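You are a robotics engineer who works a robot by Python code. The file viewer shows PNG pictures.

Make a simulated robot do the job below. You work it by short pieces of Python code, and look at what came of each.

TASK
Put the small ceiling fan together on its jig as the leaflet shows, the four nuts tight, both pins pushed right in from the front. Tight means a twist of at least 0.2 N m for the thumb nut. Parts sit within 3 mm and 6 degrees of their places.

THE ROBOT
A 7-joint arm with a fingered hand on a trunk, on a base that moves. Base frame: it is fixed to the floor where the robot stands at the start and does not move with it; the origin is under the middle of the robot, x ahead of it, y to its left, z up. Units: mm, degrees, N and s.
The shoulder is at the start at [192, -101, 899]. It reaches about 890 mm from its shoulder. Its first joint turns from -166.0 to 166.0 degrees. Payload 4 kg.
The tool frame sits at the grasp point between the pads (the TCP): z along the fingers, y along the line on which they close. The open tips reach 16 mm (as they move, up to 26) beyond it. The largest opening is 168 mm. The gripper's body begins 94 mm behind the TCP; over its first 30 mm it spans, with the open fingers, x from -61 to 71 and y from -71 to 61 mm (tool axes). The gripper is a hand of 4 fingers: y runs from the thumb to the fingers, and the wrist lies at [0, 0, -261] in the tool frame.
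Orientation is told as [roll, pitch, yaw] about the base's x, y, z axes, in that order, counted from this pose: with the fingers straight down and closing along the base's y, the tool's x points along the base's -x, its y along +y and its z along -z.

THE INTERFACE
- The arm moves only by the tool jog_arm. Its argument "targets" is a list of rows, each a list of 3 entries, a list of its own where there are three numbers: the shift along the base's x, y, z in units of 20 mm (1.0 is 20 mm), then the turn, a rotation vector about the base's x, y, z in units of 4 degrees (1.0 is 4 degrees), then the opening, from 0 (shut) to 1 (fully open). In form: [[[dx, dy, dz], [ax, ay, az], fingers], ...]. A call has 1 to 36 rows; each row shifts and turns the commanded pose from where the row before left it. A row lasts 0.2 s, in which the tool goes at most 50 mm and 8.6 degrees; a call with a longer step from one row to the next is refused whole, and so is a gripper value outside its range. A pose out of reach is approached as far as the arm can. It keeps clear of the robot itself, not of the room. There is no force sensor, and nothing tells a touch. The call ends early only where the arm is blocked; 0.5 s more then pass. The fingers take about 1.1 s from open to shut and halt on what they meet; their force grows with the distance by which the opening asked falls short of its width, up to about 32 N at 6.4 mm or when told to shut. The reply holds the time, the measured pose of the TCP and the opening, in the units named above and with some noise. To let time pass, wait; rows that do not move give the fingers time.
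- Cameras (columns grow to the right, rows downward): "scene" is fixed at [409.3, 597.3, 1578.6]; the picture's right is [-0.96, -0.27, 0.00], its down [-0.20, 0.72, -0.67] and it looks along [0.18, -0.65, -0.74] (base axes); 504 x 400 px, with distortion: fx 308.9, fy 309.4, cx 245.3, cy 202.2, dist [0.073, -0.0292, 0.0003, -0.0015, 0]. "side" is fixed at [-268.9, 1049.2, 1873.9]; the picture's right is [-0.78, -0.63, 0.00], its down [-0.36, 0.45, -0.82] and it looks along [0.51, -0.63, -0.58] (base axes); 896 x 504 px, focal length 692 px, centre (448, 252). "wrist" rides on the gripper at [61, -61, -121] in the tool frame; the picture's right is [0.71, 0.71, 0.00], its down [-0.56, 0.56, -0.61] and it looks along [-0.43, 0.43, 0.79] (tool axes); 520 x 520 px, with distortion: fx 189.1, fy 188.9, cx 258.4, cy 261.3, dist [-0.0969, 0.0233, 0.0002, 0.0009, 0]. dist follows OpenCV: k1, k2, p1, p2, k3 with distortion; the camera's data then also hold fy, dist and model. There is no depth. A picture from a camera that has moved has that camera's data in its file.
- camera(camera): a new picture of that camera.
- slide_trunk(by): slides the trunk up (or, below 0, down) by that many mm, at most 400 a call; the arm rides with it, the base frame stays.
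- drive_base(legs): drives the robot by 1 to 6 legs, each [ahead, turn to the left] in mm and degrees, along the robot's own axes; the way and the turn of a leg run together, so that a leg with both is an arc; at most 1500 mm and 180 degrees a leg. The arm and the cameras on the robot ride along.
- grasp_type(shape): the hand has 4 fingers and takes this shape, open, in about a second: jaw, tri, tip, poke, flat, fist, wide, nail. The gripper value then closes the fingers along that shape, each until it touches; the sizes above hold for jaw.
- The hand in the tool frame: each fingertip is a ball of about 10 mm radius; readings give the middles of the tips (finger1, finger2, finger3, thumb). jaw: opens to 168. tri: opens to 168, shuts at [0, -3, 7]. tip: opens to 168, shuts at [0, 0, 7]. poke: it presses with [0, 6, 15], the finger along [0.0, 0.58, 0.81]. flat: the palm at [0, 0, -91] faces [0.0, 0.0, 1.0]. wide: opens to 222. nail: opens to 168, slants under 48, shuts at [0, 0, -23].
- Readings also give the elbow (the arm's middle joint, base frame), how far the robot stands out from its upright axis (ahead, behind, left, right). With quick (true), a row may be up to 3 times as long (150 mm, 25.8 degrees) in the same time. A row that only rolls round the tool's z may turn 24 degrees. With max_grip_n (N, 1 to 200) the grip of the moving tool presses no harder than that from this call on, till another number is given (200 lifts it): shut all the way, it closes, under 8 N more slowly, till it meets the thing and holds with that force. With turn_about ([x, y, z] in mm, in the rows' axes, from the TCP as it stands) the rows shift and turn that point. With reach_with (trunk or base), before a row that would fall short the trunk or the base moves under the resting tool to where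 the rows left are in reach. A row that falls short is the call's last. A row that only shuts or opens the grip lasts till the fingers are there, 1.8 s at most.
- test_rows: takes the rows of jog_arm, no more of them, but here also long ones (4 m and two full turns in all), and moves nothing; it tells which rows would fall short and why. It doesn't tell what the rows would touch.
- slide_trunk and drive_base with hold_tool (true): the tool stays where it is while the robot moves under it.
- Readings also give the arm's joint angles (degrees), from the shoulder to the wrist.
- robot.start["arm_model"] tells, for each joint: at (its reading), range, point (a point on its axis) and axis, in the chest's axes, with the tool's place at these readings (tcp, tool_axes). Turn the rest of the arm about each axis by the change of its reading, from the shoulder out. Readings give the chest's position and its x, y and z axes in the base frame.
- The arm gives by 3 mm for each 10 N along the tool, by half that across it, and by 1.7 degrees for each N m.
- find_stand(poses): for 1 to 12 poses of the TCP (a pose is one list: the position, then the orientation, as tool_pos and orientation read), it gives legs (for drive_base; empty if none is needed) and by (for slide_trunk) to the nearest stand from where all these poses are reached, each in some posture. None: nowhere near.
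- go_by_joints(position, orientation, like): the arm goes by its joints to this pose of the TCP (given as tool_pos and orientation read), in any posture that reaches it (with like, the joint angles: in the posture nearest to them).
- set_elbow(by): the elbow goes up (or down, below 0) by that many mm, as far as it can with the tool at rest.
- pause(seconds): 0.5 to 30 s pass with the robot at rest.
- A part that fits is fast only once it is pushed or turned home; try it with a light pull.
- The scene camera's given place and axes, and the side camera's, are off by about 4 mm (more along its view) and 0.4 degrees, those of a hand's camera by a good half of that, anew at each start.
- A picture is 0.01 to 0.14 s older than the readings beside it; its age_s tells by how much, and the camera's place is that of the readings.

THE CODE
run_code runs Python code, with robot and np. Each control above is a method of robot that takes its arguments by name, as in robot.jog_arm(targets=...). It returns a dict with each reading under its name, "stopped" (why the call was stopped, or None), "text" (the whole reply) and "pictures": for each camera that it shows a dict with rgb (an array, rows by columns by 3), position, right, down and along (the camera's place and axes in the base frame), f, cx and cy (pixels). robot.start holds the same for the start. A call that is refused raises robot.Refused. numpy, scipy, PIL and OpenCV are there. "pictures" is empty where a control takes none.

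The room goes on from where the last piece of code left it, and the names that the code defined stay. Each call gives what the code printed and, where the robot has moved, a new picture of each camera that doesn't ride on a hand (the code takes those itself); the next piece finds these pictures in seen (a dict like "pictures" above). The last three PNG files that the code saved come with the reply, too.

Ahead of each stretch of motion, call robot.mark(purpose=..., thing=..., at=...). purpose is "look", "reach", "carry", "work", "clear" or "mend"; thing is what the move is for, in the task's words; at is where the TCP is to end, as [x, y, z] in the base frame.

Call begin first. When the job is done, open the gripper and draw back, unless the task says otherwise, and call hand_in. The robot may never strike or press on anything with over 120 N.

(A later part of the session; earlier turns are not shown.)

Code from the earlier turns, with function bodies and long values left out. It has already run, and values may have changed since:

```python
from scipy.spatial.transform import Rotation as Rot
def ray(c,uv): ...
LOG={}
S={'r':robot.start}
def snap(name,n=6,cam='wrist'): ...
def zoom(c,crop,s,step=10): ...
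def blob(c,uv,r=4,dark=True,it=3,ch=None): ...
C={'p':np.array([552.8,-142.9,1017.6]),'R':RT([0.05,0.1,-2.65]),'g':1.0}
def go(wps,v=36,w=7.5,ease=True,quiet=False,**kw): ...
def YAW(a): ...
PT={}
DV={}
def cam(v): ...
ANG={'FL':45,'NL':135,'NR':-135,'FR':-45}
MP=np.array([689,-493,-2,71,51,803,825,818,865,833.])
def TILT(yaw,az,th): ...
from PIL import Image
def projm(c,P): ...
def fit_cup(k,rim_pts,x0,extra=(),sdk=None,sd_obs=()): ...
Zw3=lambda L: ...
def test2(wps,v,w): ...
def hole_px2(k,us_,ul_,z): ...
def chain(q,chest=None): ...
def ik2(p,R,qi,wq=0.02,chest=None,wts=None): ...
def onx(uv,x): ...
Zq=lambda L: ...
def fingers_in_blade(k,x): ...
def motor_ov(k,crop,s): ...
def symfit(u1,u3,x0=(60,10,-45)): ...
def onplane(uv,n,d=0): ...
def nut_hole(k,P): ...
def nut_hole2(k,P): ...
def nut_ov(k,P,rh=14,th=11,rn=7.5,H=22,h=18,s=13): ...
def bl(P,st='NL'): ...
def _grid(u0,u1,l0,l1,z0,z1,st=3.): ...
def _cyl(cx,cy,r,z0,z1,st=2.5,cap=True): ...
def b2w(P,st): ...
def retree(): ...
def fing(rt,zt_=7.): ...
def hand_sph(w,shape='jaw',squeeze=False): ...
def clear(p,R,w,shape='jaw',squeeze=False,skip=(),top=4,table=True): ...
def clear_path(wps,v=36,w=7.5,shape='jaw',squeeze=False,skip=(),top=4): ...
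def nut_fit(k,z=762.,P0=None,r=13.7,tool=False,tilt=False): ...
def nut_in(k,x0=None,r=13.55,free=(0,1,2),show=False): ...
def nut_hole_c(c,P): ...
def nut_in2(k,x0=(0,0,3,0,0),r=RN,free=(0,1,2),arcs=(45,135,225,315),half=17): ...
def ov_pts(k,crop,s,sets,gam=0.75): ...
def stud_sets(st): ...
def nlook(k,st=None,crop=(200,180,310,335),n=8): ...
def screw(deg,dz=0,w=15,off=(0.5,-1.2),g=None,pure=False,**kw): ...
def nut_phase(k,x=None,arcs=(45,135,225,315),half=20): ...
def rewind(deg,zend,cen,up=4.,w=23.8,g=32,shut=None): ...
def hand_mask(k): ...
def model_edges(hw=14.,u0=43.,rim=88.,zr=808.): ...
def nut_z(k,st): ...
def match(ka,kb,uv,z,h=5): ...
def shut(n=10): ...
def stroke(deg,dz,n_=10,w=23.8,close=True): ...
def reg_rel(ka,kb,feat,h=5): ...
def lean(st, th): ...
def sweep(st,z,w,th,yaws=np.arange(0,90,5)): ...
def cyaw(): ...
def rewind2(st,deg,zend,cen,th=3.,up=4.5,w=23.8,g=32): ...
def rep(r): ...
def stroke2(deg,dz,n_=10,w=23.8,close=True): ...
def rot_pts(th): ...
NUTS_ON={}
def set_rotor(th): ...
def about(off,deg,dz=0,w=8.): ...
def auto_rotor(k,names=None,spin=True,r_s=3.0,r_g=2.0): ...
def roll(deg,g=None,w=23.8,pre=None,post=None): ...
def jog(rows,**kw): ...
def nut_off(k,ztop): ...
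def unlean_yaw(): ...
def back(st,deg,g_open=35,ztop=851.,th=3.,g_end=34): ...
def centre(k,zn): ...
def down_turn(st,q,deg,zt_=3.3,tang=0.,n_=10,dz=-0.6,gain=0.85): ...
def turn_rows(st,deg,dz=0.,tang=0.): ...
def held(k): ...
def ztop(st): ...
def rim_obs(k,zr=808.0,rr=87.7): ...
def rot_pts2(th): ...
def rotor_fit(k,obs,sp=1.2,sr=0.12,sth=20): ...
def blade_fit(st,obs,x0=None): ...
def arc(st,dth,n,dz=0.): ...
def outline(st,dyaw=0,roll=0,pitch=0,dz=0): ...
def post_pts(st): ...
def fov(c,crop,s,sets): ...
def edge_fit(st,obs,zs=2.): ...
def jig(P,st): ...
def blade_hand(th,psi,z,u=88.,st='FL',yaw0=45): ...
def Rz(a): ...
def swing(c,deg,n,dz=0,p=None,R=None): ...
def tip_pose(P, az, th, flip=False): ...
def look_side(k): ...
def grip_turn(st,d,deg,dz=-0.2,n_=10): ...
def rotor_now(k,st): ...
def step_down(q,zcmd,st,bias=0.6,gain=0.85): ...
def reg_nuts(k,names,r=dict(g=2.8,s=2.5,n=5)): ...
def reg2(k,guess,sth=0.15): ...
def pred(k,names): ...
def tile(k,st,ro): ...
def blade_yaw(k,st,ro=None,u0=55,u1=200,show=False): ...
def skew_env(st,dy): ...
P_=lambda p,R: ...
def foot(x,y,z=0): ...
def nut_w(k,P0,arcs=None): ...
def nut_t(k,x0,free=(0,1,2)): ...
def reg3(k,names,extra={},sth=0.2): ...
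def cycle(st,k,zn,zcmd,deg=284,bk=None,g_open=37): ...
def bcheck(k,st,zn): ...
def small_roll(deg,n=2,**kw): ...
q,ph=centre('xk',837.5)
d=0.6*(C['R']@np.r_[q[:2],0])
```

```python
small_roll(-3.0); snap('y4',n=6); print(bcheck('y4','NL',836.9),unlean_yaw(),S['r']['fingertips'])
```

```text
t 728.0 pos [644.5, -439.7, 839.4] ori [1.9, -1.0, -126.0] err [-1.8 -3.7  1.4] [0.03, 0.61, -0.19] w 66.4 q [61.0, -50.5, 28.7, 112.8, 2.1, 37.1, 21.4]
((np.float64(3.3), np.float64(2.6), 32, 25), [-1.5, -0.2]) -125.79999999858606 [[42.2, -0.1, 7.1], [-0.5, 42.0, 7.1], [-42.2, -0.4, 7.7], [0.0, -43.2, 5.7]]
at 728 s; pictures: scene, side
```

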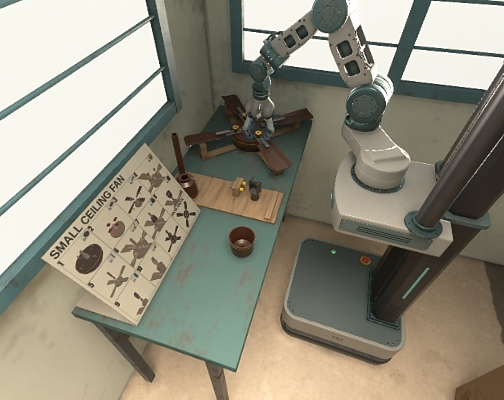

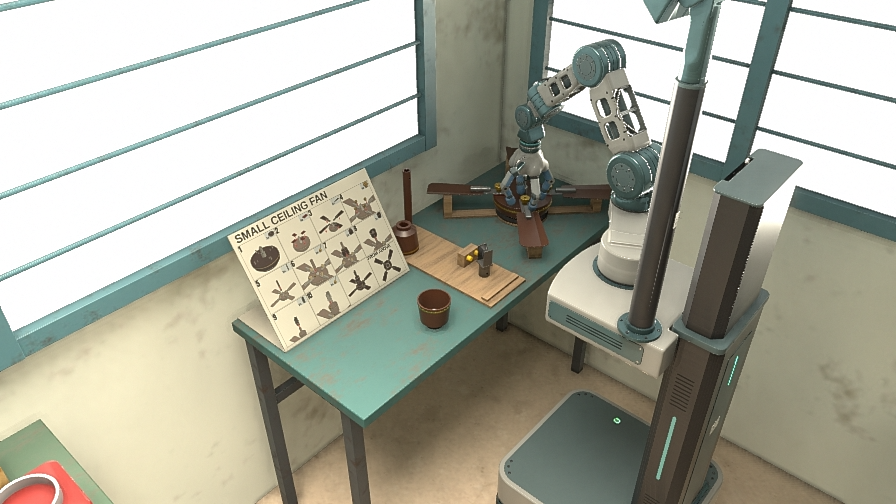

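```python
e42=np.array([np.cos(np.radians(42)),np.sin(np.radians(42)),0])
go([dict(d=2.5*e42,n=2)],6,6,ease=False); snap('y5',n=6); print(bcheck('y5','NL',836.9),S['r']['fingertips'])
```

```text
t 728.4 pos [644.4, -439.2, 839.5] ori [2.0, -1.1, -125.8] err [-3.8 -4.9  1.5] [-0.1  0.6  0. ] w 66.3 q [60.8, -50.4, 28.8, 112.7, 2.2, 37.2, 21.5] cz 1089.8
((np.float64(3.5), np.float64(2.7), 31, 25), [-0.9, -0.5]) [[42.2, -0.1, 7.1], [-0.4, 42.7, 7.1], [-42.2, -0.4, 7.7], [0.0, -42.7, 5.6]]
at 728 s; pictures: scene, side
```

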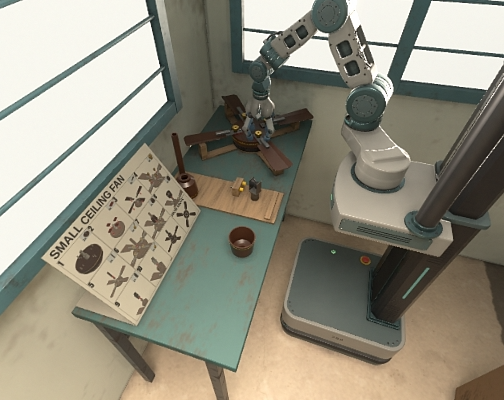

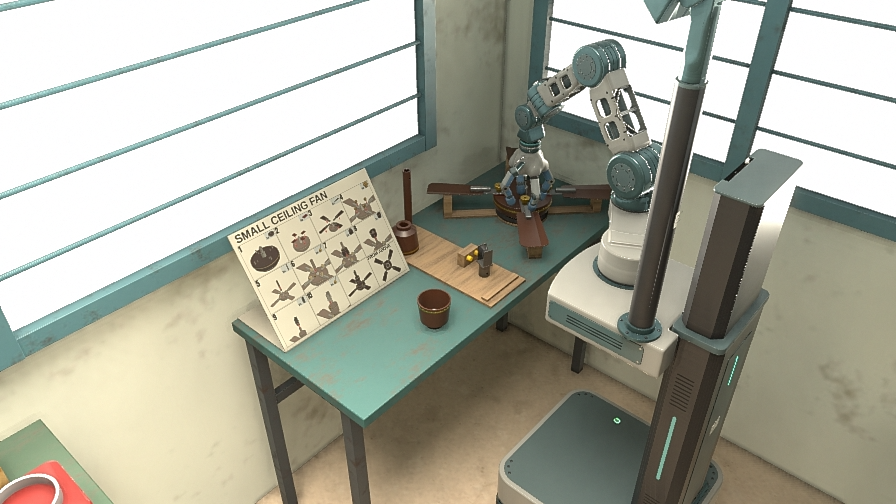

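```python
def bpt(st,u,l,z,dy=0):
    an=ANG[st]+MP[2]; return np.r_[(PT['h'+st]+Rz(an+dy)@[u,l,0])[:2],z]
Rp=YAW(266); w_=24; rr=(w_/2+9.5)*0.707+9.5
p1=bpt('NL',112,34+rr+7,825,3.0); p2=bpt('NL',112,34+rr,825,3.0); print(p1,p2)
print(clear(p1,Rp,w_),clear(p2,Rp,w_))
wp=[dict(p=C['p']-3.5*e42+[0,0,8],R=Rz(5)@C['R'],v=10),dict(p=C['p']+[-10,2,24],g=50),dict(p=p1+[0,0,30],R=Rp,g=w_),dict(p=p1,v=14)]
print(clear_path(wp,24,8,top=6))
```

```text
[ 522.3 -396.9  825. ] [ 527.5 -392.2  825. ]
[(3.2, 'bladeNL', 'f1'), (16.0, 'postNL', 'f1'), (25.4, 'ribNL', 'f2'), (55.2, 'nutNL', 'f2')] [(-3.0, 'bladeNL', 'f1'), (12.0, 'postNL', 'f1'), (19.2, 'ribNL', 'f2'), (53.4, 'nutNL', 'f2')]
(10, [(-3.1, 'ribNL', 'th', 0), (3.2, 'bladeNL', 'f1', 9), (4.9, 'nutNL', 'f2', 3), (8.1, 'spindle', 'f2', 0), (12.9, 'motor', 'f3', 0), (16.0, 'postNL', 'f1', 9)])
at 728 s; pictures: none, as the robot has not moved
```

```python
Rp=YAW(267); w_=66; rr=(w_/2+9.5)*0.707+9.5
p1=bpt('NL',100,35+rr+7,825,3.0); print(p1,clear(p1,Rp,w_),clear(p1+7*e42,Rp,w_))
wp=[dict(p=C['p']-4.5*e42+[0,0,9],R=Rz(6)@C['R'],v=9),dict(p=C['p']+[-12,0,26]),dict(p=p1+[0,0,32],R=Rp),dict(p=p1,v=14)]
print(clear_path(wp,24,8,top=6))
go(wp,24,8)
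snap('y6',n=6); DV['y6']=np.zeros(6); print(blade_yaw('y6','NL'))
Image.fromarray(ov_pts('y6',(120,0,520,380),2,sum([stud_sets(s) for s in ANG],[])+[(outline('NL'),(255,0,255)),(outline('NL',3),(0,255,0))])).save('w.png')
```

```text
[ 518.4 -416.4  825. ] [(5.7, 'bladeNL', 'f1'), (17.6, 'postNL', 'f1'), (29.4, 'ribNL', 'f2'), (46.1, 'nutNL', 'f2')] [(-0.9, 'bladeNL', 'f1'), (12.2, 'postNL', 'f1'), (22.8, 'ribNL', 'f2'), (43.4, 'nutNL', 'f2')]
(11, [(-3.5, 'ribNL', 'th', 0), (4.2, 'bladeNL', 'th', 0), (6.4, 'nutNL', 'f2', 4), (7.9, 'spindle', 'f2', 0), (12.5, 'motor', 'f3', 0), (17.6, 'postNL', 'f1', 10)])
t 731.1 pos [519.9, -418.8, 825.9] ori [-0.3, 0.0, -93.4] err [ 1.5 -2.4  0.9] [ 0.   0.3 -0.4] w 64.5 q [71.9, -60.9, 17.4, 136.8, 0.0, 26.1, -10.3] cz 1087.0
(np.float64(2.1), np.float64(1.3), 32, 29)
at 731 s; pictures: scene, side, w.png
```

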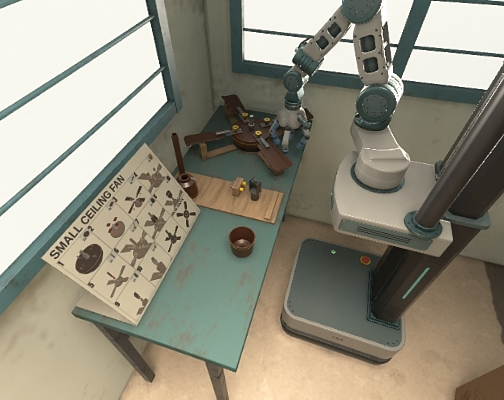

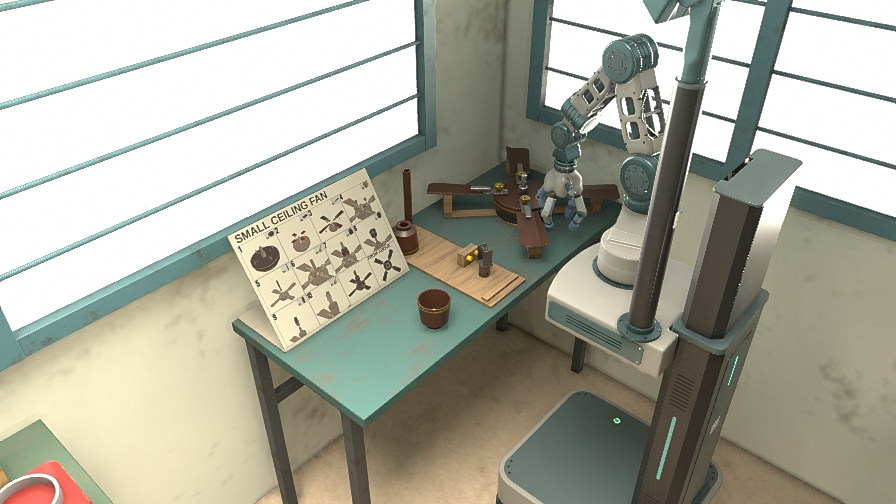

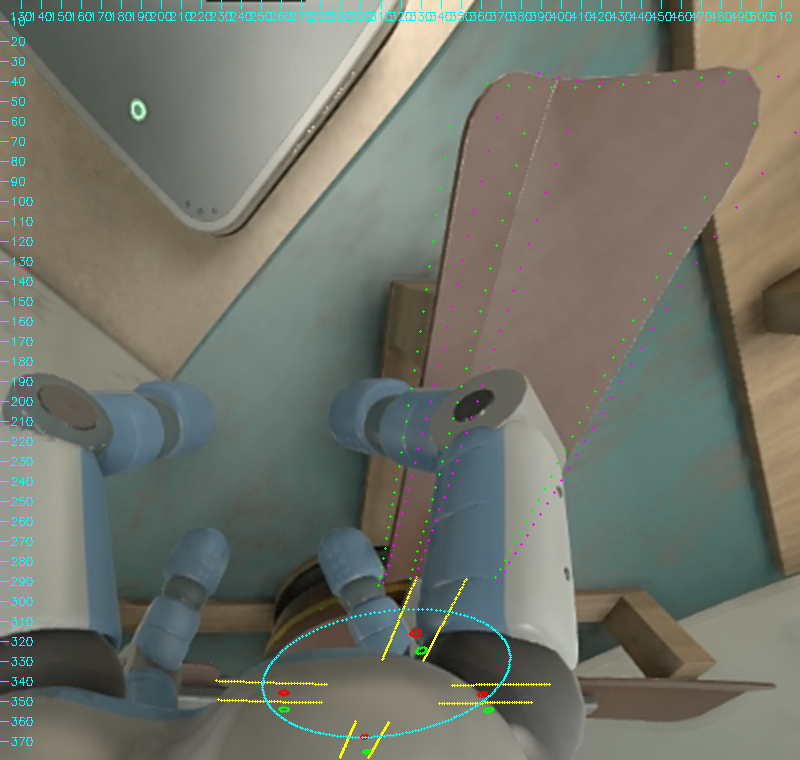

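```python
def edge_u(c,v0,v1,u0,u1):
    g=c['rgb'].astype(float); f=(g[...,0]-g[...,1])[v0:v1].mean(0); d=np.diff(f)[u0:u1]; i=np.abs(d).argmax(); w=np.abs(d[max(i-2,0):i+3]); return u0+0.5+(np.arange(max(i-2,0),max(i-2,0)+len(w))*w).sum()/w.sum()
def nl_tip(k): c=LOG[k]; return round(edge_u(c,236,240,514,526),2),round(edge_u(c,236,240,543,556),2)
snap('sd14',n=10,cam='side'); print([(k,nl_tip(k)) for k in ('sd12','sd13','sd14')])
c=LOG['sd14']; print([projm(c,bpt('NL',195,-38,812,dy))[0] for dy in (0,3)])
Image.fromarray(np.hstack([zoom(LOG[k],(505,195,570,265),8) for k in ('sd13','sd14')])).save('w.png')
```

```text
[('sd12', (np.float64(519.8), np.float64(548.45))), ('sd13', (np.float64(519.82), np.float64(548.42))), ('sd14', (np.float64(518.69), np.float64(547.15)))]
[array([517. , 245.7]), array([520.9, 246. ])]
at 731 s; pictures: w.png
```

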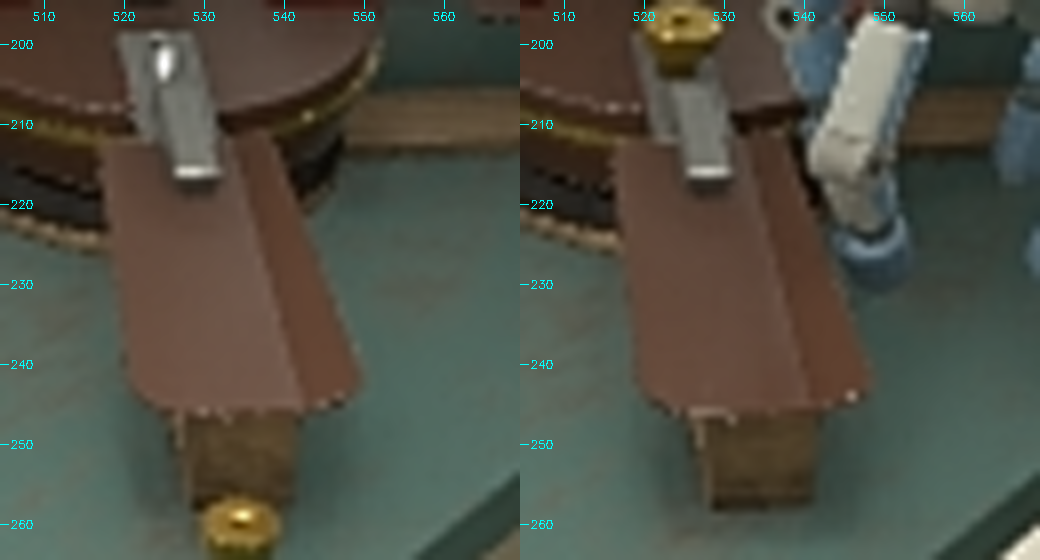

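```python
def nl_deg(k): snap(k,n=8,cam='side'); a,b=nl_tip(k); return round(2.9+((a-519.8)+(b-548.43))/2/1.22,2),a,b
go([dict(d=10.5*e42)],4,6); print(nl_deg('sd15'))
snap('y7',n=6); DV['y7']=np.zeros(6); print(blade_yaw('y7','NL'))
```

```text
t 732.7 pos [525.4, -411.3, 824.8] ori [-0.3, 0.0, -93.3] err [-0.8 -2.  -0.2] [ 0.   0.3 -0.3] w 64.3 q [70.5, -61.1, 17.6, 136.3, 0.0, 26.4, -8.8] cz 1087.0
(np.float64(1.92), np.float64(518.63), np.float64(547.2))
(np.float64(2.0), np.float64(1.2), 27, 23)
at 733 s; pictures: scene, side
```

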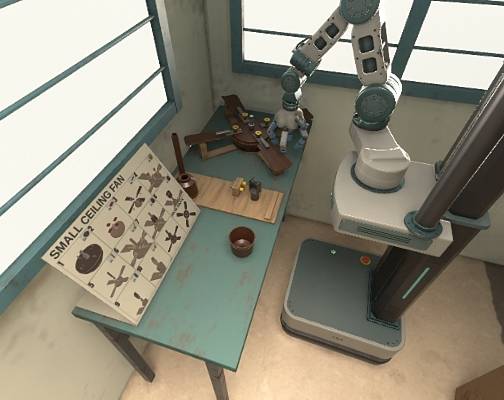

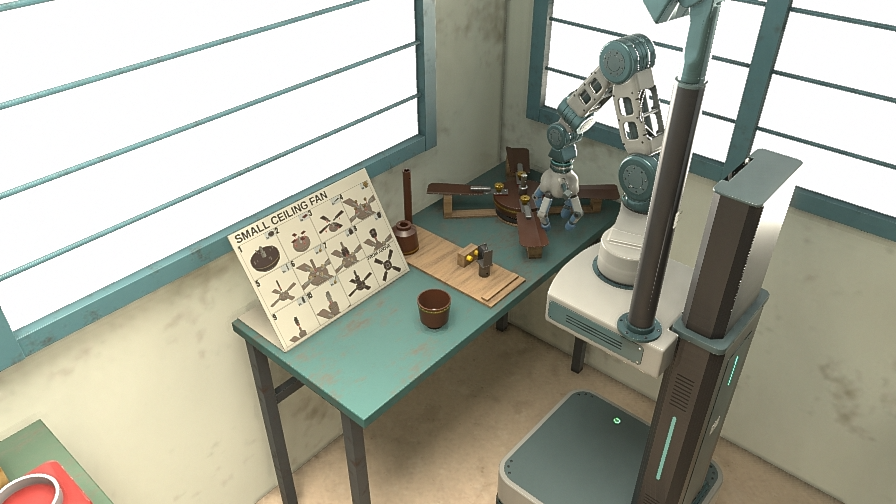

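```python
go([dict(d=4.5*e42,n=2)],4,6); b=nl_deg('sd16'); print(b)
snap('y8',n=6); DV['y8']=np.zeros(6); print(blade_yaw('y8','NL'),S['r']['fingertips'])
Image.fromarray(ov_pts('y8',(220,100,460,340),4,sum([stud_sets(s) for s in ANG],[])+[(outline('NL'),(255,0,255)),(outline('NL',3),(0,255,0))])).save('w.png')
```

```text
t 733.8 pos [529.0, -409.5, 827.4] ori [-0.4, 0.1, -93.1] err [-0.5 -3.2  2.4] [ 0.1  0.4 -0.1] w 63.8 q [70.1, -60.8, 17.7, 135.8, -0.1, 26.9, -8.8] cz 1088.3
(np.float64(1.75), np.float64(518.56), np.float64(546.86))
(np.float64(2.2), np.float64(1.2), 28, 22) [[39.9, 0.3, 5.8], [0.7, 42.6, 7.1], [-42.2, -0.4, 7.7], [-0.3, -42.0, 8.1]]
at 734 s; pictures: scene, side, w.png
```

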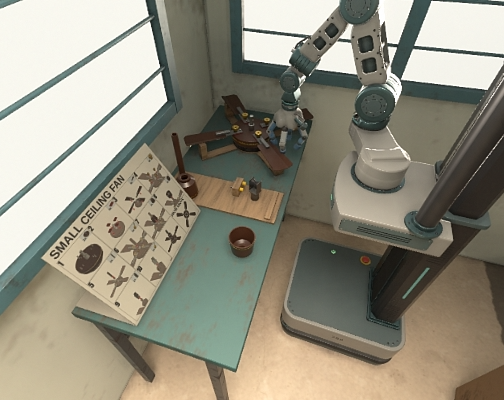

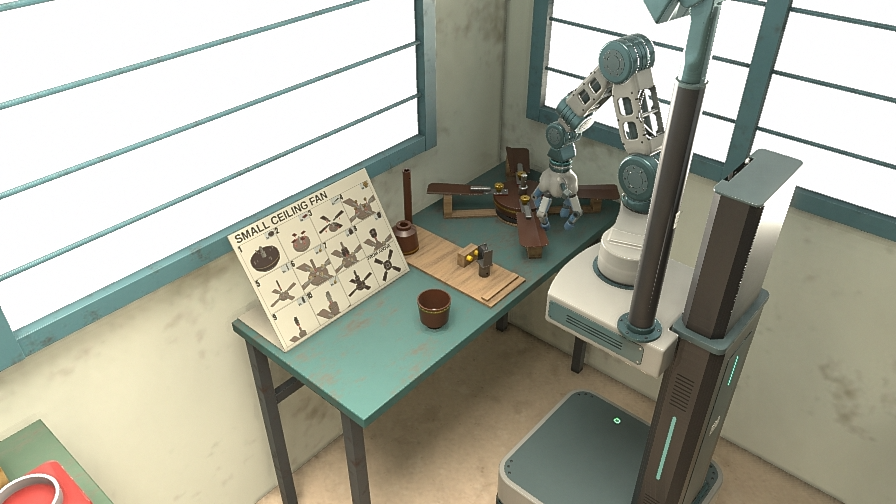

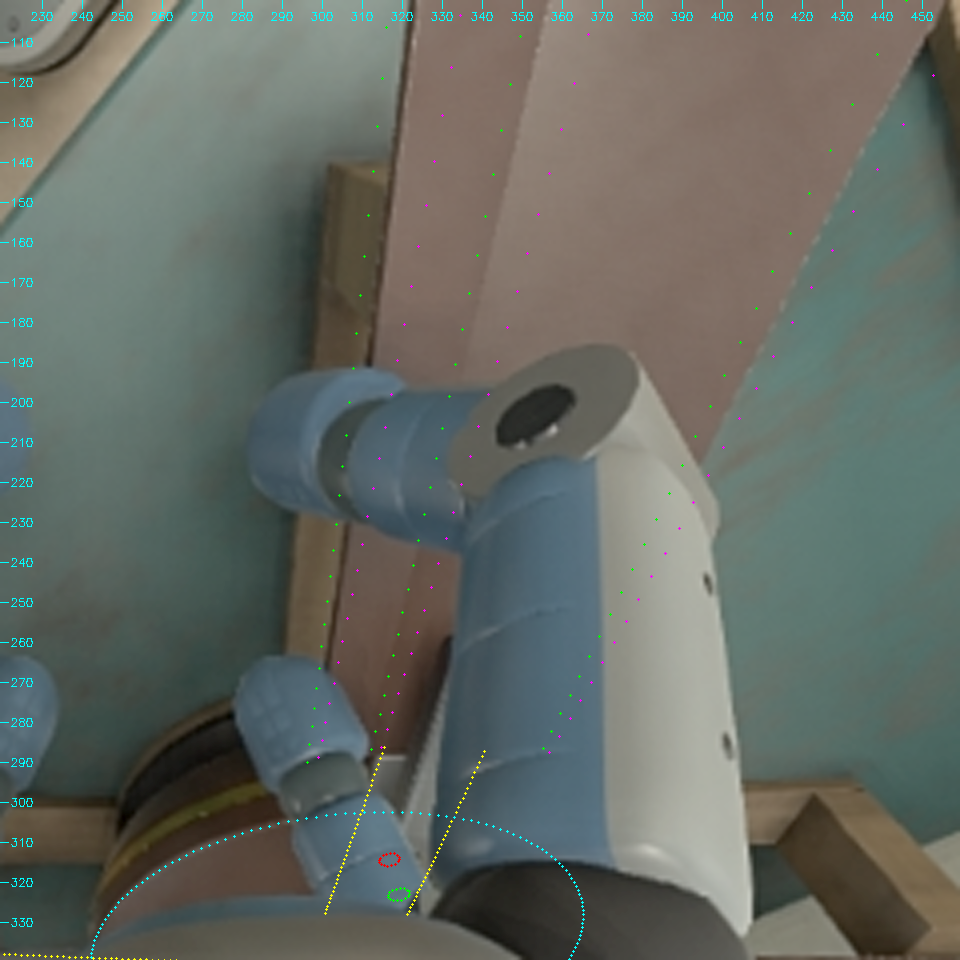

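```python
def edge_g(c,v0,v1,u0,u1):
    g=c['rgb'].astype(float).sum(2)[v0:v1].mean(0); d=np.diff(g)[u0:u1]; i=np.abs(d).argmax(); w=np.abs(d[max(i-2,0):i+3]); return round(u0+0.5+(np.arange(max(i-2,0),max(i-2,0)+len(w))*w).sum()/w.sum(),2)
for k in ('sd13','sd14','sd15','sd16'): print(k,edge_g(LOG[k],152,157,500,514),edge_g(LOG[k],152,157,522,536))
c=LOG['sd14']; an=ANG['FR']+MP[2]; print([projm(c,np.r_[MP[:2]+270*np.array([np.cos(np.radians(an+d)),np.sin(np.radians(an+d))]),812])[0] for d in (0,1)])
Image.fromarray(np.hstack([zoom(LOG[k],(495,140,545,190),10) for k in ('sd13','sd16')])).save('w.png')
```

```text
sd13 506.44 528.82
sd14 506.27 528.61
sd15 506.28 528.59
sd16 506.32 528.61
[array([516.5, 154. ]), array([515.1, 154. ])]
at 734 s; pictures: w.png
```

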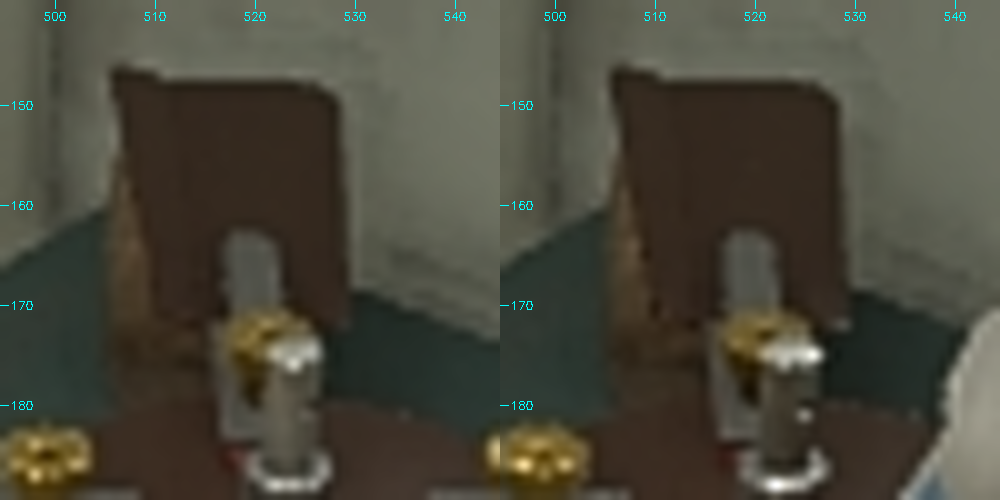

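```python
skew_env('NL',1.75)
Rt=Rot.from_rotvec(np.radians(27)*np.array([-np.sin(np.radians(222)),np.cos(np.radians(222)),0])).as_matrix()@C['R']
ft=np.array([42.5,0,7]); act=np.array(S['r']['tool_pos']); ball=act+C['R']@[39.9,0,5.8]; print('ball now',ball)
ball2=ball-3.0*e42; ball2[2]=816.8; t=ball2-Rt@ft-[0.5,-2.2,0.8]; print(t,clear(t+[0.5,-2.2,0.8],Rt,66))
wp=[dict(d=-5*e42,n=1),dict(p=t,R=Rt)]
test2(wp,12,7)
go(wp,12,7); print(nl_deg('sd17'),S['r']['fingertips'],np.array(S['r']['tool_pos'])+C['R']@ft)
```

```text
ball now [ 531.1 -369.7  821.6]
[ 526.2 -411.8  808.6] [(2.5, 'bladeNL', 'f1'), (14.2, 'postNL', 'f1'), (27.4, 'ribNL', 'f2'), (37.0, 'table', 'f3')]
6 rows
every row is in reach
fingertips at the last pose, as now bent (base frame): [[529.0, -373.0, 817.0], [569.0, -415.0, 817.0], [529.0, -450.0, 790.0], [490.0, -406.0, 790.0]]
t 735.8 pos [526.4, -414.5, 808.8] ori [19.7, 18.8, -89.9] err [ 0.2 -2.7  0.2] [ 0.1  0.1 -0.2] w 65.1 q [90.4, -56.6, 28.9, 135.7, -26.7, 8.5, -27.6] cz 1087.1
(np.float64(1.76), np.float64(518.56), np.float64(546.88)) [[45.4, 0.2, 7.9], [-0.4, 43.2, 7.2], [-42.2, -0.4, 7.7], [-0.3, -42.0, 8.1]] [ 528.6 -372.1  816.2]
at 736 s; pictures: scene, side
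```

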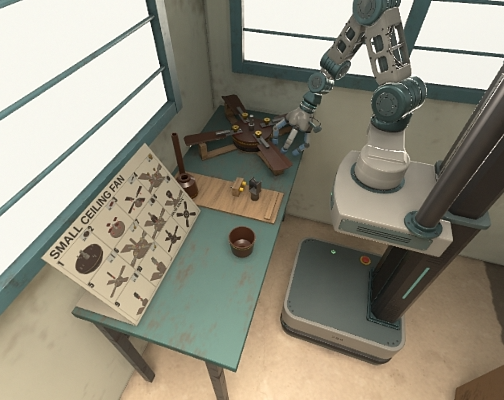

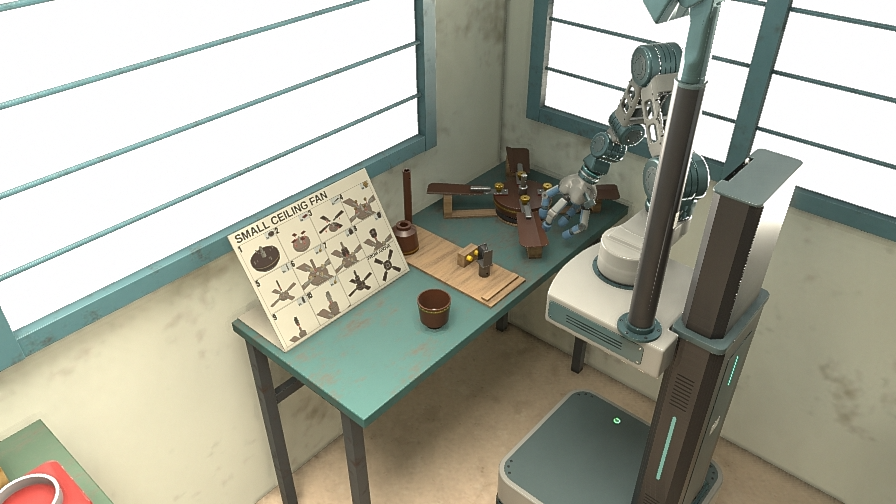

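```python
go([dict(d=6*e42,n=2)],4,6); b=nl_deg('sd18'); print(b,S['r']['fingertips'],edge_g(LOG['sd18'],152,157,500,514),edge_g(LOG['sd18'],152,157,522,536))
```

```text
t 736.9 pos [529.9, -410.1, 810.0] ori [19.6, 18.8, -90.3] err [-0.8 -2.3  1.4] [ 0.1  0.2 -0.5] w 64.5 q [89.7, -56.7, 28.6, 135.9, -26.5, 8.3, -26.6] cz 1087.1
(np.float64(1.72), np.float64(518.5), np.float64(546.84)) [[39.8, 0.0, 6.3], [-0.2, 40.6, 6.2], [-42.2, -0.4, 7.7], [-0.3, -42.0, 8.1]] 506.3 528.65
at 737 s; pictures: scene, side
```

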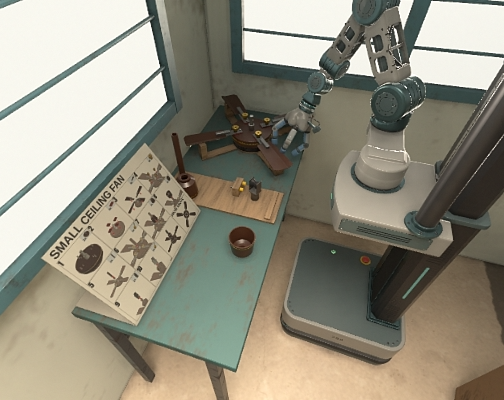

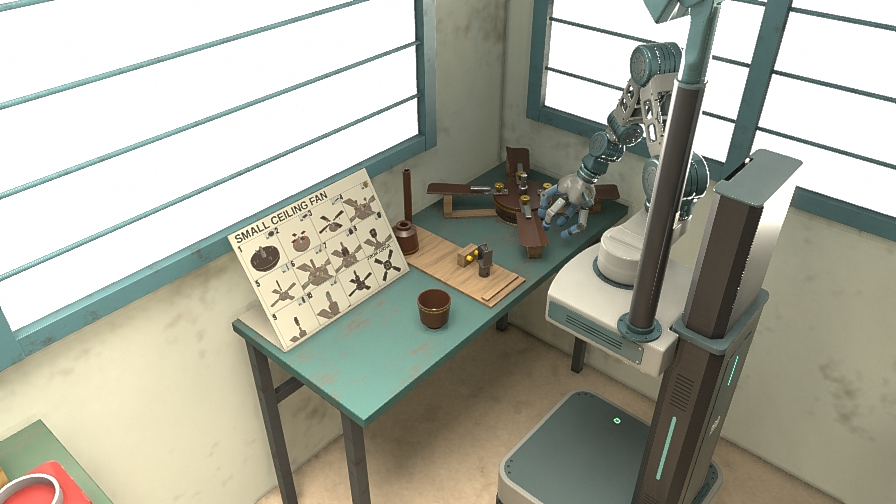

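```python
go([dict(d=4*e42,n=2)],4,6); b=nl_deg('sd19'); print(b,S['r']['fingertips'],edge_g(LOG['sd19'],152,157,500,514),edge_g(LOG['sd19'],152,157,522,536))
```

```text
t 738.1 pos [530.7, -409.8, 809.0] ori [19.4, 18.9, -90.0] err [-2.9 -4.7  0.4] [ 0.2  0.4 -0.2] w 63.9 q [89.4, -56.7, 28.8, 135.7, -26.5, 8.5, -26.4] cz 1088.0
(np.float64(1.32), np.float64(517.97), np.float64(546.41)) [[39.8, 0.0, 6.3], [-0.2, 40.6, 6.2], [-42.2, -0.4, 7.7], [-0.3, -42.0, 8.1]] 506.49 528.92
at 738 s; pictures: scene, side
```

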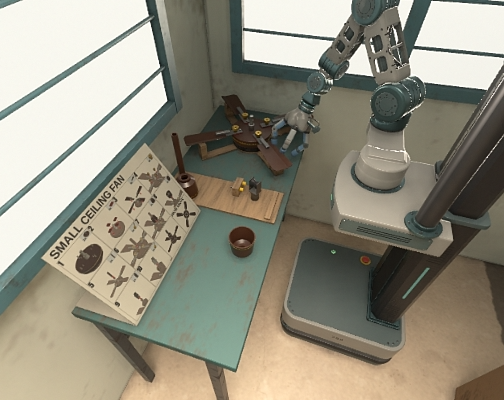

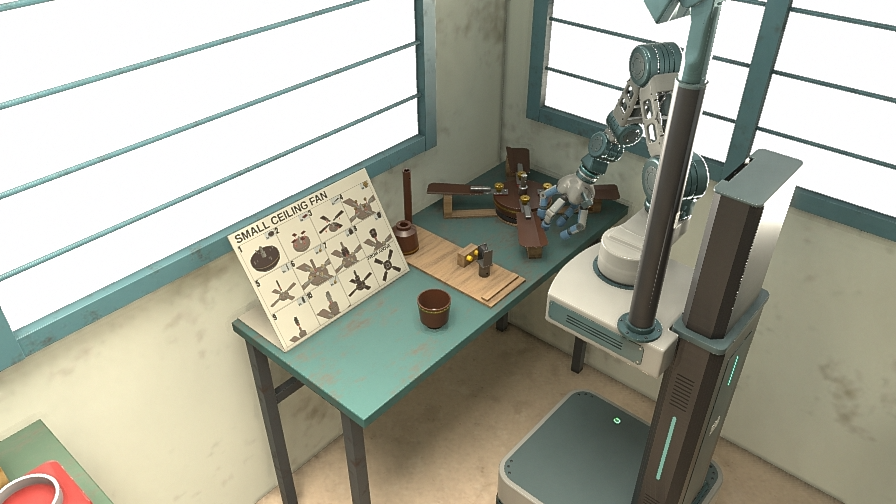

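```python
def nl_rel(k):
    b=nl_deg(k)[0]; c=LOG[k]; dr=-((edge_g(c,152,157,500,514)-506.44)+(edge_g(c,152,157,522,538)-528.82))/2/1.4
    return 'rotor %.2f blade %.2f'%(-6.45+dr,b-dr*252/180)
go([dict(d=4*e42,n=2)],4,6); print(nl_rel('sd20'),S['r']['fingertips'])
```

```text
t 739.1 pos [534.2, -404.9, 810.9] ori [19.4, 18.8, -90.1] err [-2.4 -2.4  2.3] [ 0.1  0.4 -0.3] w 64.5 q [88.7, -57.0, 28.6, 135.9, -26.1, 7.9, -25.5] cz 1087.9
rotor -8.69 blade 2.21 [[43.7, -0.1, 6.9], [0.0, 42.0, 7.7], [-42.2, -0.4, 7.7], [-0.3, -42.0, 8.1]]
at 739 s; pictures: scene, side
```

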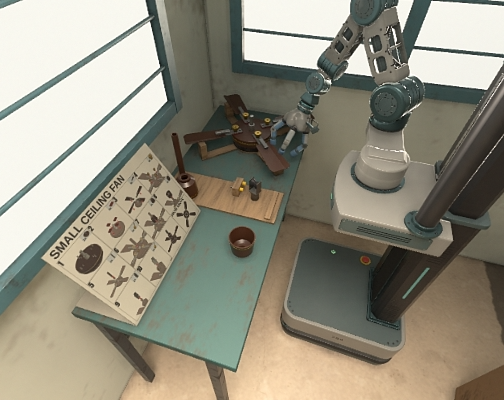

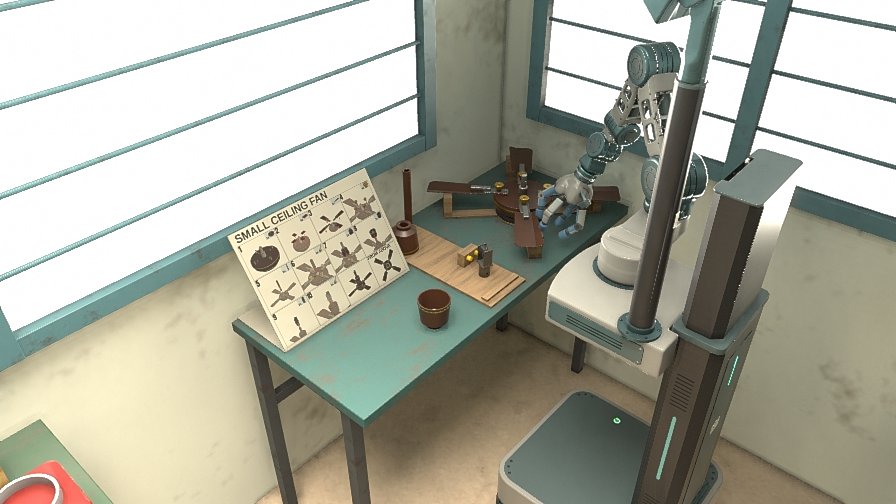

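```python
set_rotor(-8.7); skew_env('NL',2.0)
robot.mark(purpose='mend',thing='thumb nut',at=[647.6,-435.4,842.5])
L=lean('NL',3); tg=np.r_[PT['sNL'][:2],837]-L@YAW(172)@[0,0,14]; print(tg)
wp=[dict(p=C['p']-9*e42+[0,0,14],v=12),dict(p=[540,-425,870],R=TILT(255,222,12),g=50),dict(p=tg+[-18,2,26],R=L@YAW(190),g=40),dict(p=tg+[0,1.5,-0.8],R=L@YAW(172),v=12)]
print(clear_path(wp,24,8,top=5)); test2(wp,24,8)
go(wp,24,8)
q,ph=centre('y9',837.0); print(reg3('y9',['nFL','gFL'],sth=2) if False else '')
Image.fromarray(ov_pts('y9',(0,60,520,400),3,sum([stud_sets(s) for s in ANG],[])+[(outline('NL'),(255,0,255))])).save('w.png'); print(bcheck('y9','NL',837))
```

```text
[ 647.6 -434.7  851. ]
(16, [(-4.6, 'bladeNL', 'f2', 0), (6.5, 'nutNL', 'f2', 15), (6.7, 'postNL', 'f1', 0), (12.2, 'ribNL', 'f3', 15), (22.8, 'motor', 'f3', 15)])
16 rows
every row is in reach
fingertips at the last pose, as now bent (base frame): [[692.0, -440.0, 846.0], [642.0, -475.0, 846.0], [607.0, -428.0, 843.0], [655.0, -392.0, 843.0]]
t 743.0 pos [648.4, -432.1, 849.6] ori [1.9, 2.2, 171.8] err [ 0.8  1.1 -0.6] [ 0.2 -0.1 -0.2] w 41.3 q [55.1, -43.8, 24.9, 116.9, 2.1, 35.8, 83.1] cz 1090.7
y9 nut in tool [0.7, 1.4, 13.1] (z by pose 13.3, by size 12.9) world [648.9, -435.0, 837.2] rotor -9.4 phase (-2.2, 0.17)

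((np.float64(2.8), np.float64(1.1), 16, 31), [-0.8, -0.2])
at 743 s; pictures: scene, side, w.png
```

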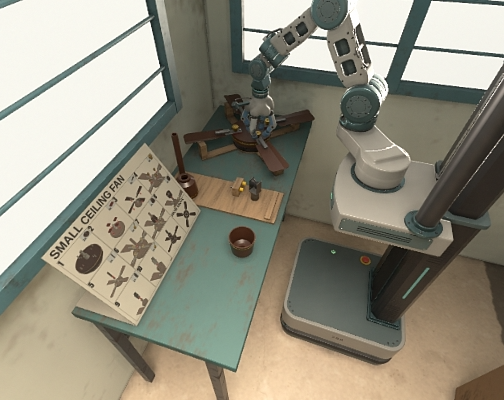

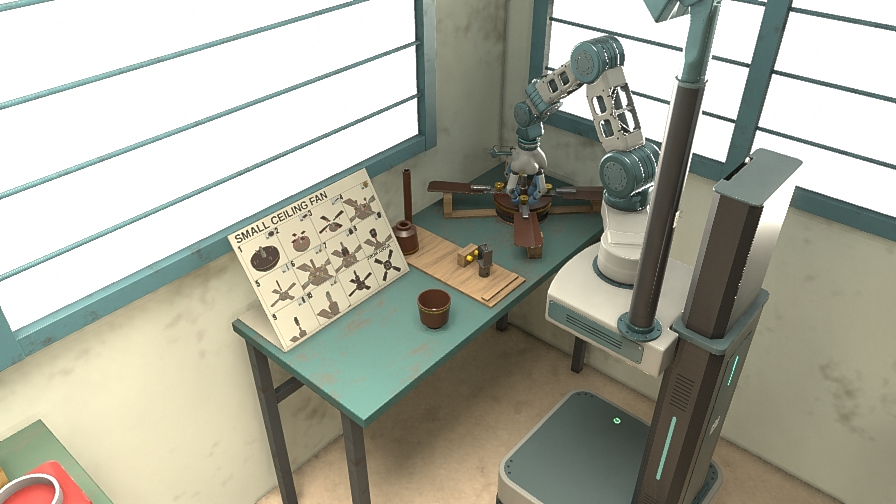

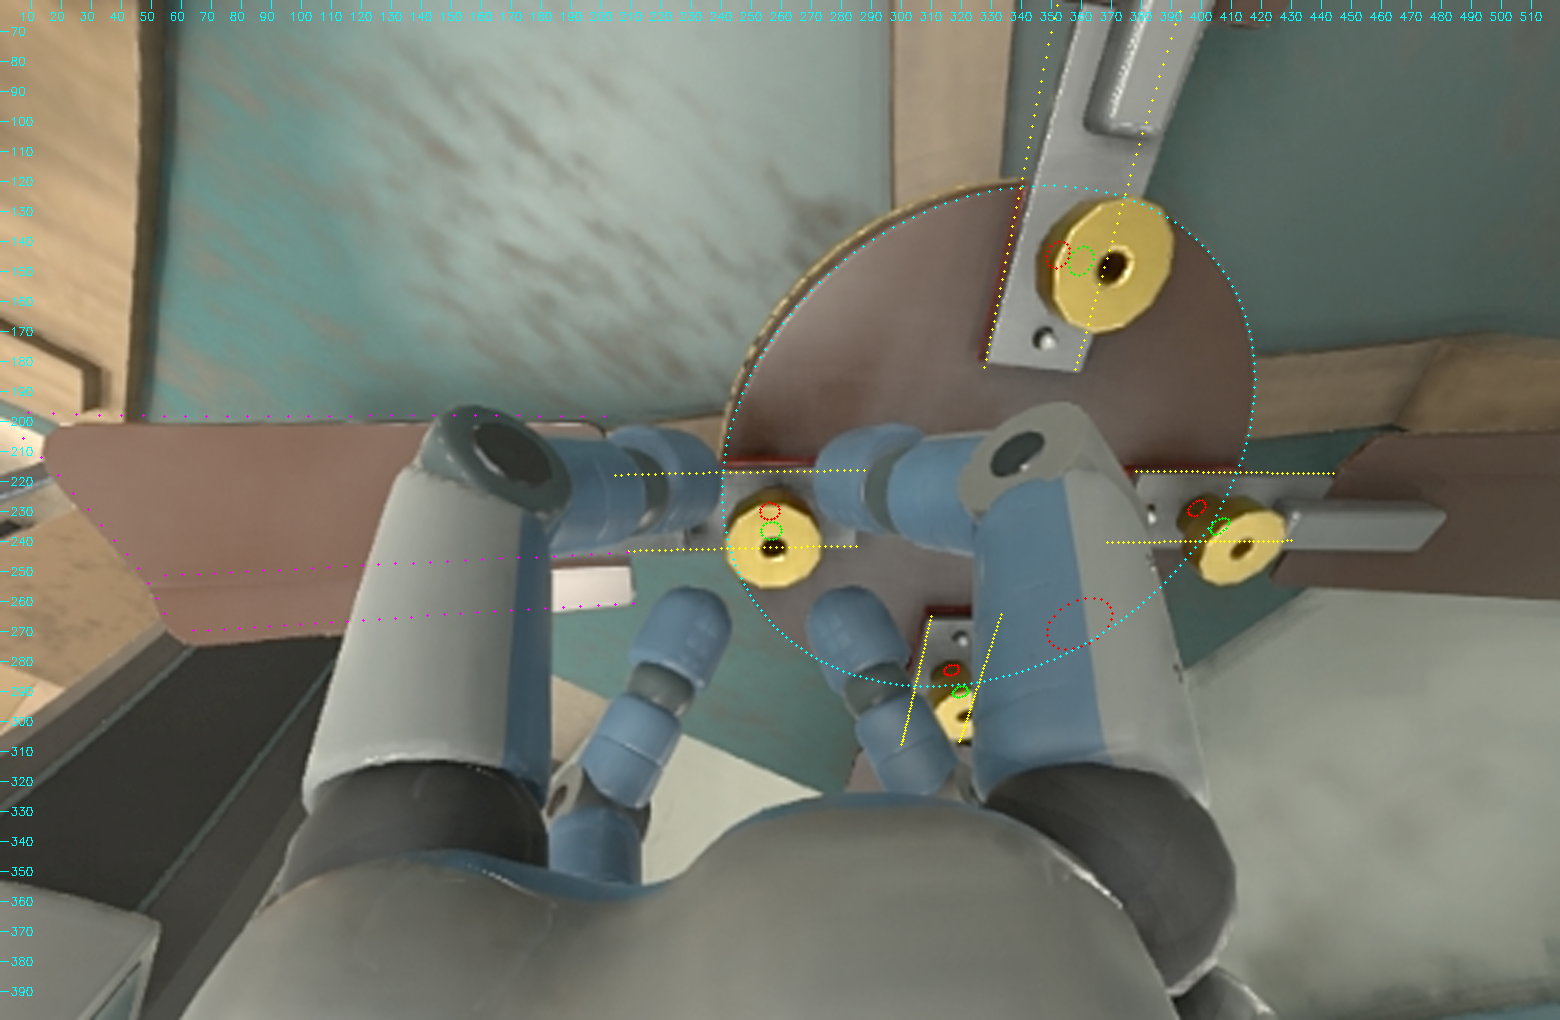

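```python
DV['y9']=np.zeros(6); c=cam('y9')
obs={'nFL':blob(c,(370.3,148),r=5.5,dark=True),'gFL':blob(c,(348.6,172.5),r=3.2,dark=False),'nFR':blob(c,(413,242.3),r=4,dark=True),'gNR':blob(c,(320.5,272),r=2.5,dark=False),'nNL':blob(c,(257.3,242.3),r=4.5,dark=True)}
th=rotor_fit('y9',obs); set_rotor(th); print([(s,blade_yaw('y9',s)) for s in ('NL','FR')]); skew_env('NL',2.0)
d=step_down(q,C['p'][2]-(q[2]-4.8),'NL',bias=0.5)
G=C['g']; C['p']=C['p']+d; C['g']=0.
jog([[(d*0.6/20).tolist(),[0,0,0],38/168.],[(d*0.4/20).tolist(),[0,0,0],38/168.],[[0,0,0],[0,0,0],38/168.],[[0,0,0],[0,0,0],0.]],max_grip_n=12)
held('ya')
```

```text
rotor y9 [0.08, 0.08, -0.89, 0.03, -0.02, 0.0, -9.74] [-0.1, 0.3, 0.4, -0.3, -0.1, -0.1, 0.1, -0.0, -0.2, 0.0]
[('NL', (np.float64(3.8), np.float64(2.2), 16, 32)), ('FR', (np.float64(-0.2), np.float64(0.1), 16, 43))]
step [0.9, -2.0, -8.3] nut top will be at tool z 4.7
t 744.8 pos [648.1, -433.2, 842.7] ori [1.9, 2.2, 171.9] err [-0.4  1.9  0.9] [0.23, -0.14, -0.13] w 21.6 q [55.2, -43.5, 26.1, 116.8, 2.0, 34.7, 82.7]
ya held ([0.34, -0.28, 6.31, 0.0, 0.0], [255.72, 245.26], 0.19) phase (-0.8, 0.16) tool [ 648.9 -433.7  843.4] [[21.3, -0.1, 7.5], [-0.1, 19.2, 7.1], [-18.7, 0.1, 6.2], [0.2, -21.2, 6.7]]
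at 745 s; pictures: scene, side
```

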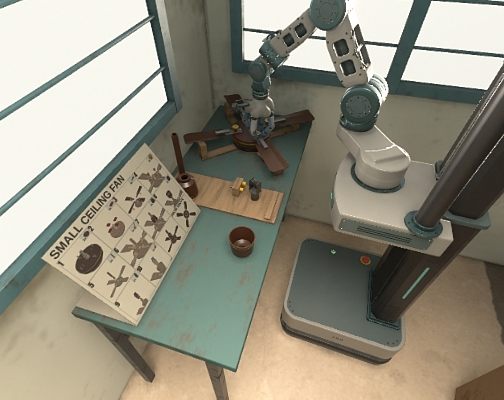

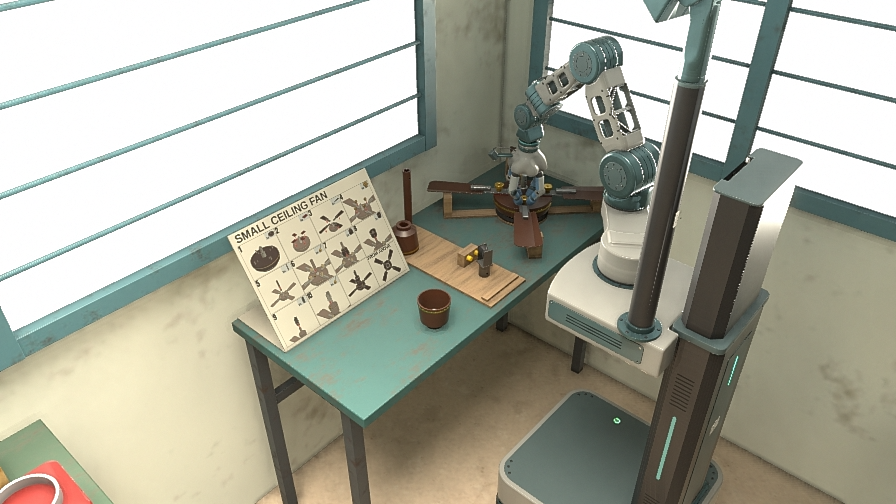

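```python
jog(roll(90,w=20,pre=[0,0,-0.7]),max_grip_n=12)
x,ph=held('yb')
if S['r']['tool_pos'][2]<845:
    jog(roll(88,w=20),max_grip_n=12); held('yc')
print(nl_rel('sd21'))
```

```text
t 746.4 pos [650.3, -432.1, 842.6] ori [2.0, -2.1, -98.2] err [1.8 3.  1.5] [0.06, 0.09, -0.16] w 21.2 q [62.7, -53.5, 28.8, 111.7, 2.3, 37.3, -5.0]
yb held ([-0.14, 0.16, 6.4, 0.0, 0.0], [255.26, 245.62], 0.3) phase (7.3, 0.13) tool [ 650.3 -435.3  843.1] [[20.4, 0.3, 6.9], [0.4, 18.3, 5.7], [-18.7, 0.1, 6.2], [0.2, -19.0, 6.0]]
t 748.0 pos [649.6, -433.0, 843.1] ori [-1.7, -1.9, -9.9] err [1.1 2.1 2. ] [0.41, 0.2, 0.07] w 21.2 q [68.9, -61.2, 31.3, 107.5, 2.3, 39.3, -91.8]
yc held ([-0.13, 0.08, 5.96, 0.0, 0.0], [255.45, 246.18], 0.22) phase (5.5, 0.12) tool [ 648.5 -434.1  843.4] [[20.4, 0.3, 6.9], [0.4, 18.3, 5.7], [-18.7, 0.1, 6.2], [0.2, -19.0, 6.0]]
rotor -10.37 blade 4.45
at 748 s; pictures: scene, side
```

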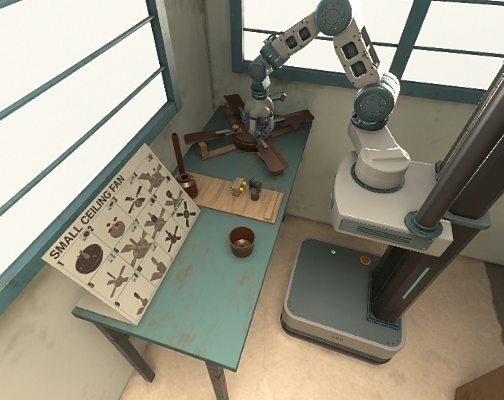

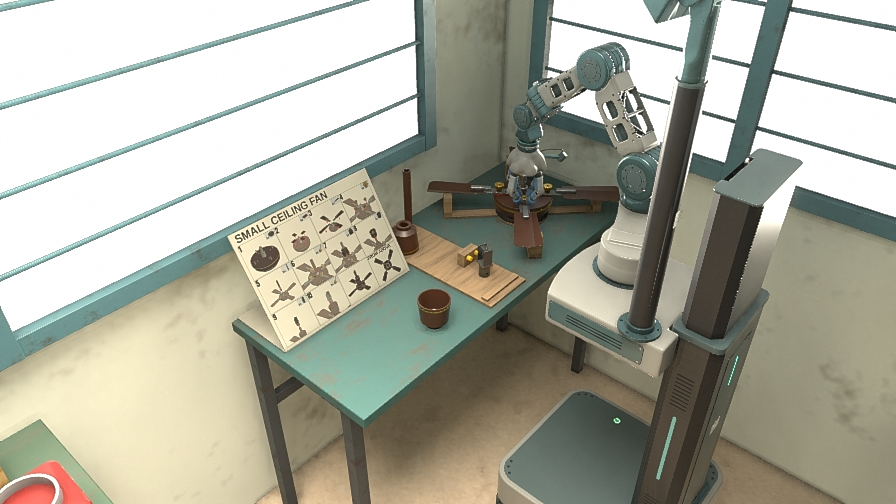

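```python
def nl_tip(k): c=LOG[k]; return round(edge_u(c,236,240,508,526),2),round(edge_u(c,236,240,538,556),2)
print([(k,nl_tip(k)) for k in ('sd13','sd19','sd20','sd21')])
robot.mark(purpose='mend',thing='blade',at=[648.5,-434,838])
C['g']=66/168.; jog([[[0,0,0],[0,0,0],C['g']]])
go([dict(p=C['p']+[0,0,-3.8],R=Rot.from_rotvec(-C['R'][:,2]*np.radians(-22)).as_matrix()@C['R'])],6,6)
snap('sd22',n=8,cam='side'); print(nl_tip('sd22'))
q,ph=centre('yd',837.4); print(bcheck('yd','NL',837.4),S['r']['fingertips'],unlean_yaw())
Image.fromarray(ov_pts('yd',(120,40,520,340),3,sum([stud_sets(s) for s in ANG],[])+[(outline('NL'),(255,0,255))])).save('w.png')
```

```text
[('sd13', (np.float64(519.82), np.float64(548.42))), ('sd19', (np.float64(517.97), np.float64(546.41))), ('sd20', (np.float64(514.21), np.float64(542.69))), ('sd21', (np.float64(513.45), np.float64(542.57)))]
t 749.4 pos [648.5, -435.4, 842.0] ori [-2.0, -2.1, -10.2] err [-0.  -0.3  0.9] [0.08, 0.05, -0.24] w 65.6 q [68.9, -61.2, 31.4, 107.6, 2.7, 38.9, -91.7]
t 750.8 pos [650.4, -434.9, 838.3] ori [-1.3, -2.6, -32.6] err [1.9 0.2 1. ] [-0.1  0.3 -0.6] w 65.7 q [66.7, -58.7, 31.3, 108.6, 2.8, 38.2, -69.8] cz 1090.3
(np.float64(511.29), np.float64(542.68))
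yd nut in tool [2.2, 1.2, 1.1] (z by pose 1.4, by size 0.6) world [647.6, -434.9, 837.7] rotor -8.6 phase (11.0, 0.14)
((np.float64(0.7), np.float64(0.3), 38, 26), [1.3, 0.3]) [[42.0, 0.0, 7.0], [0.5, 42.8, 6.8], [-42.1, 0.5, 6.7], [0.1, -42.2, 6.6]] -32.000000005631904
at 751 s; pictures: scene, side, w.png
```

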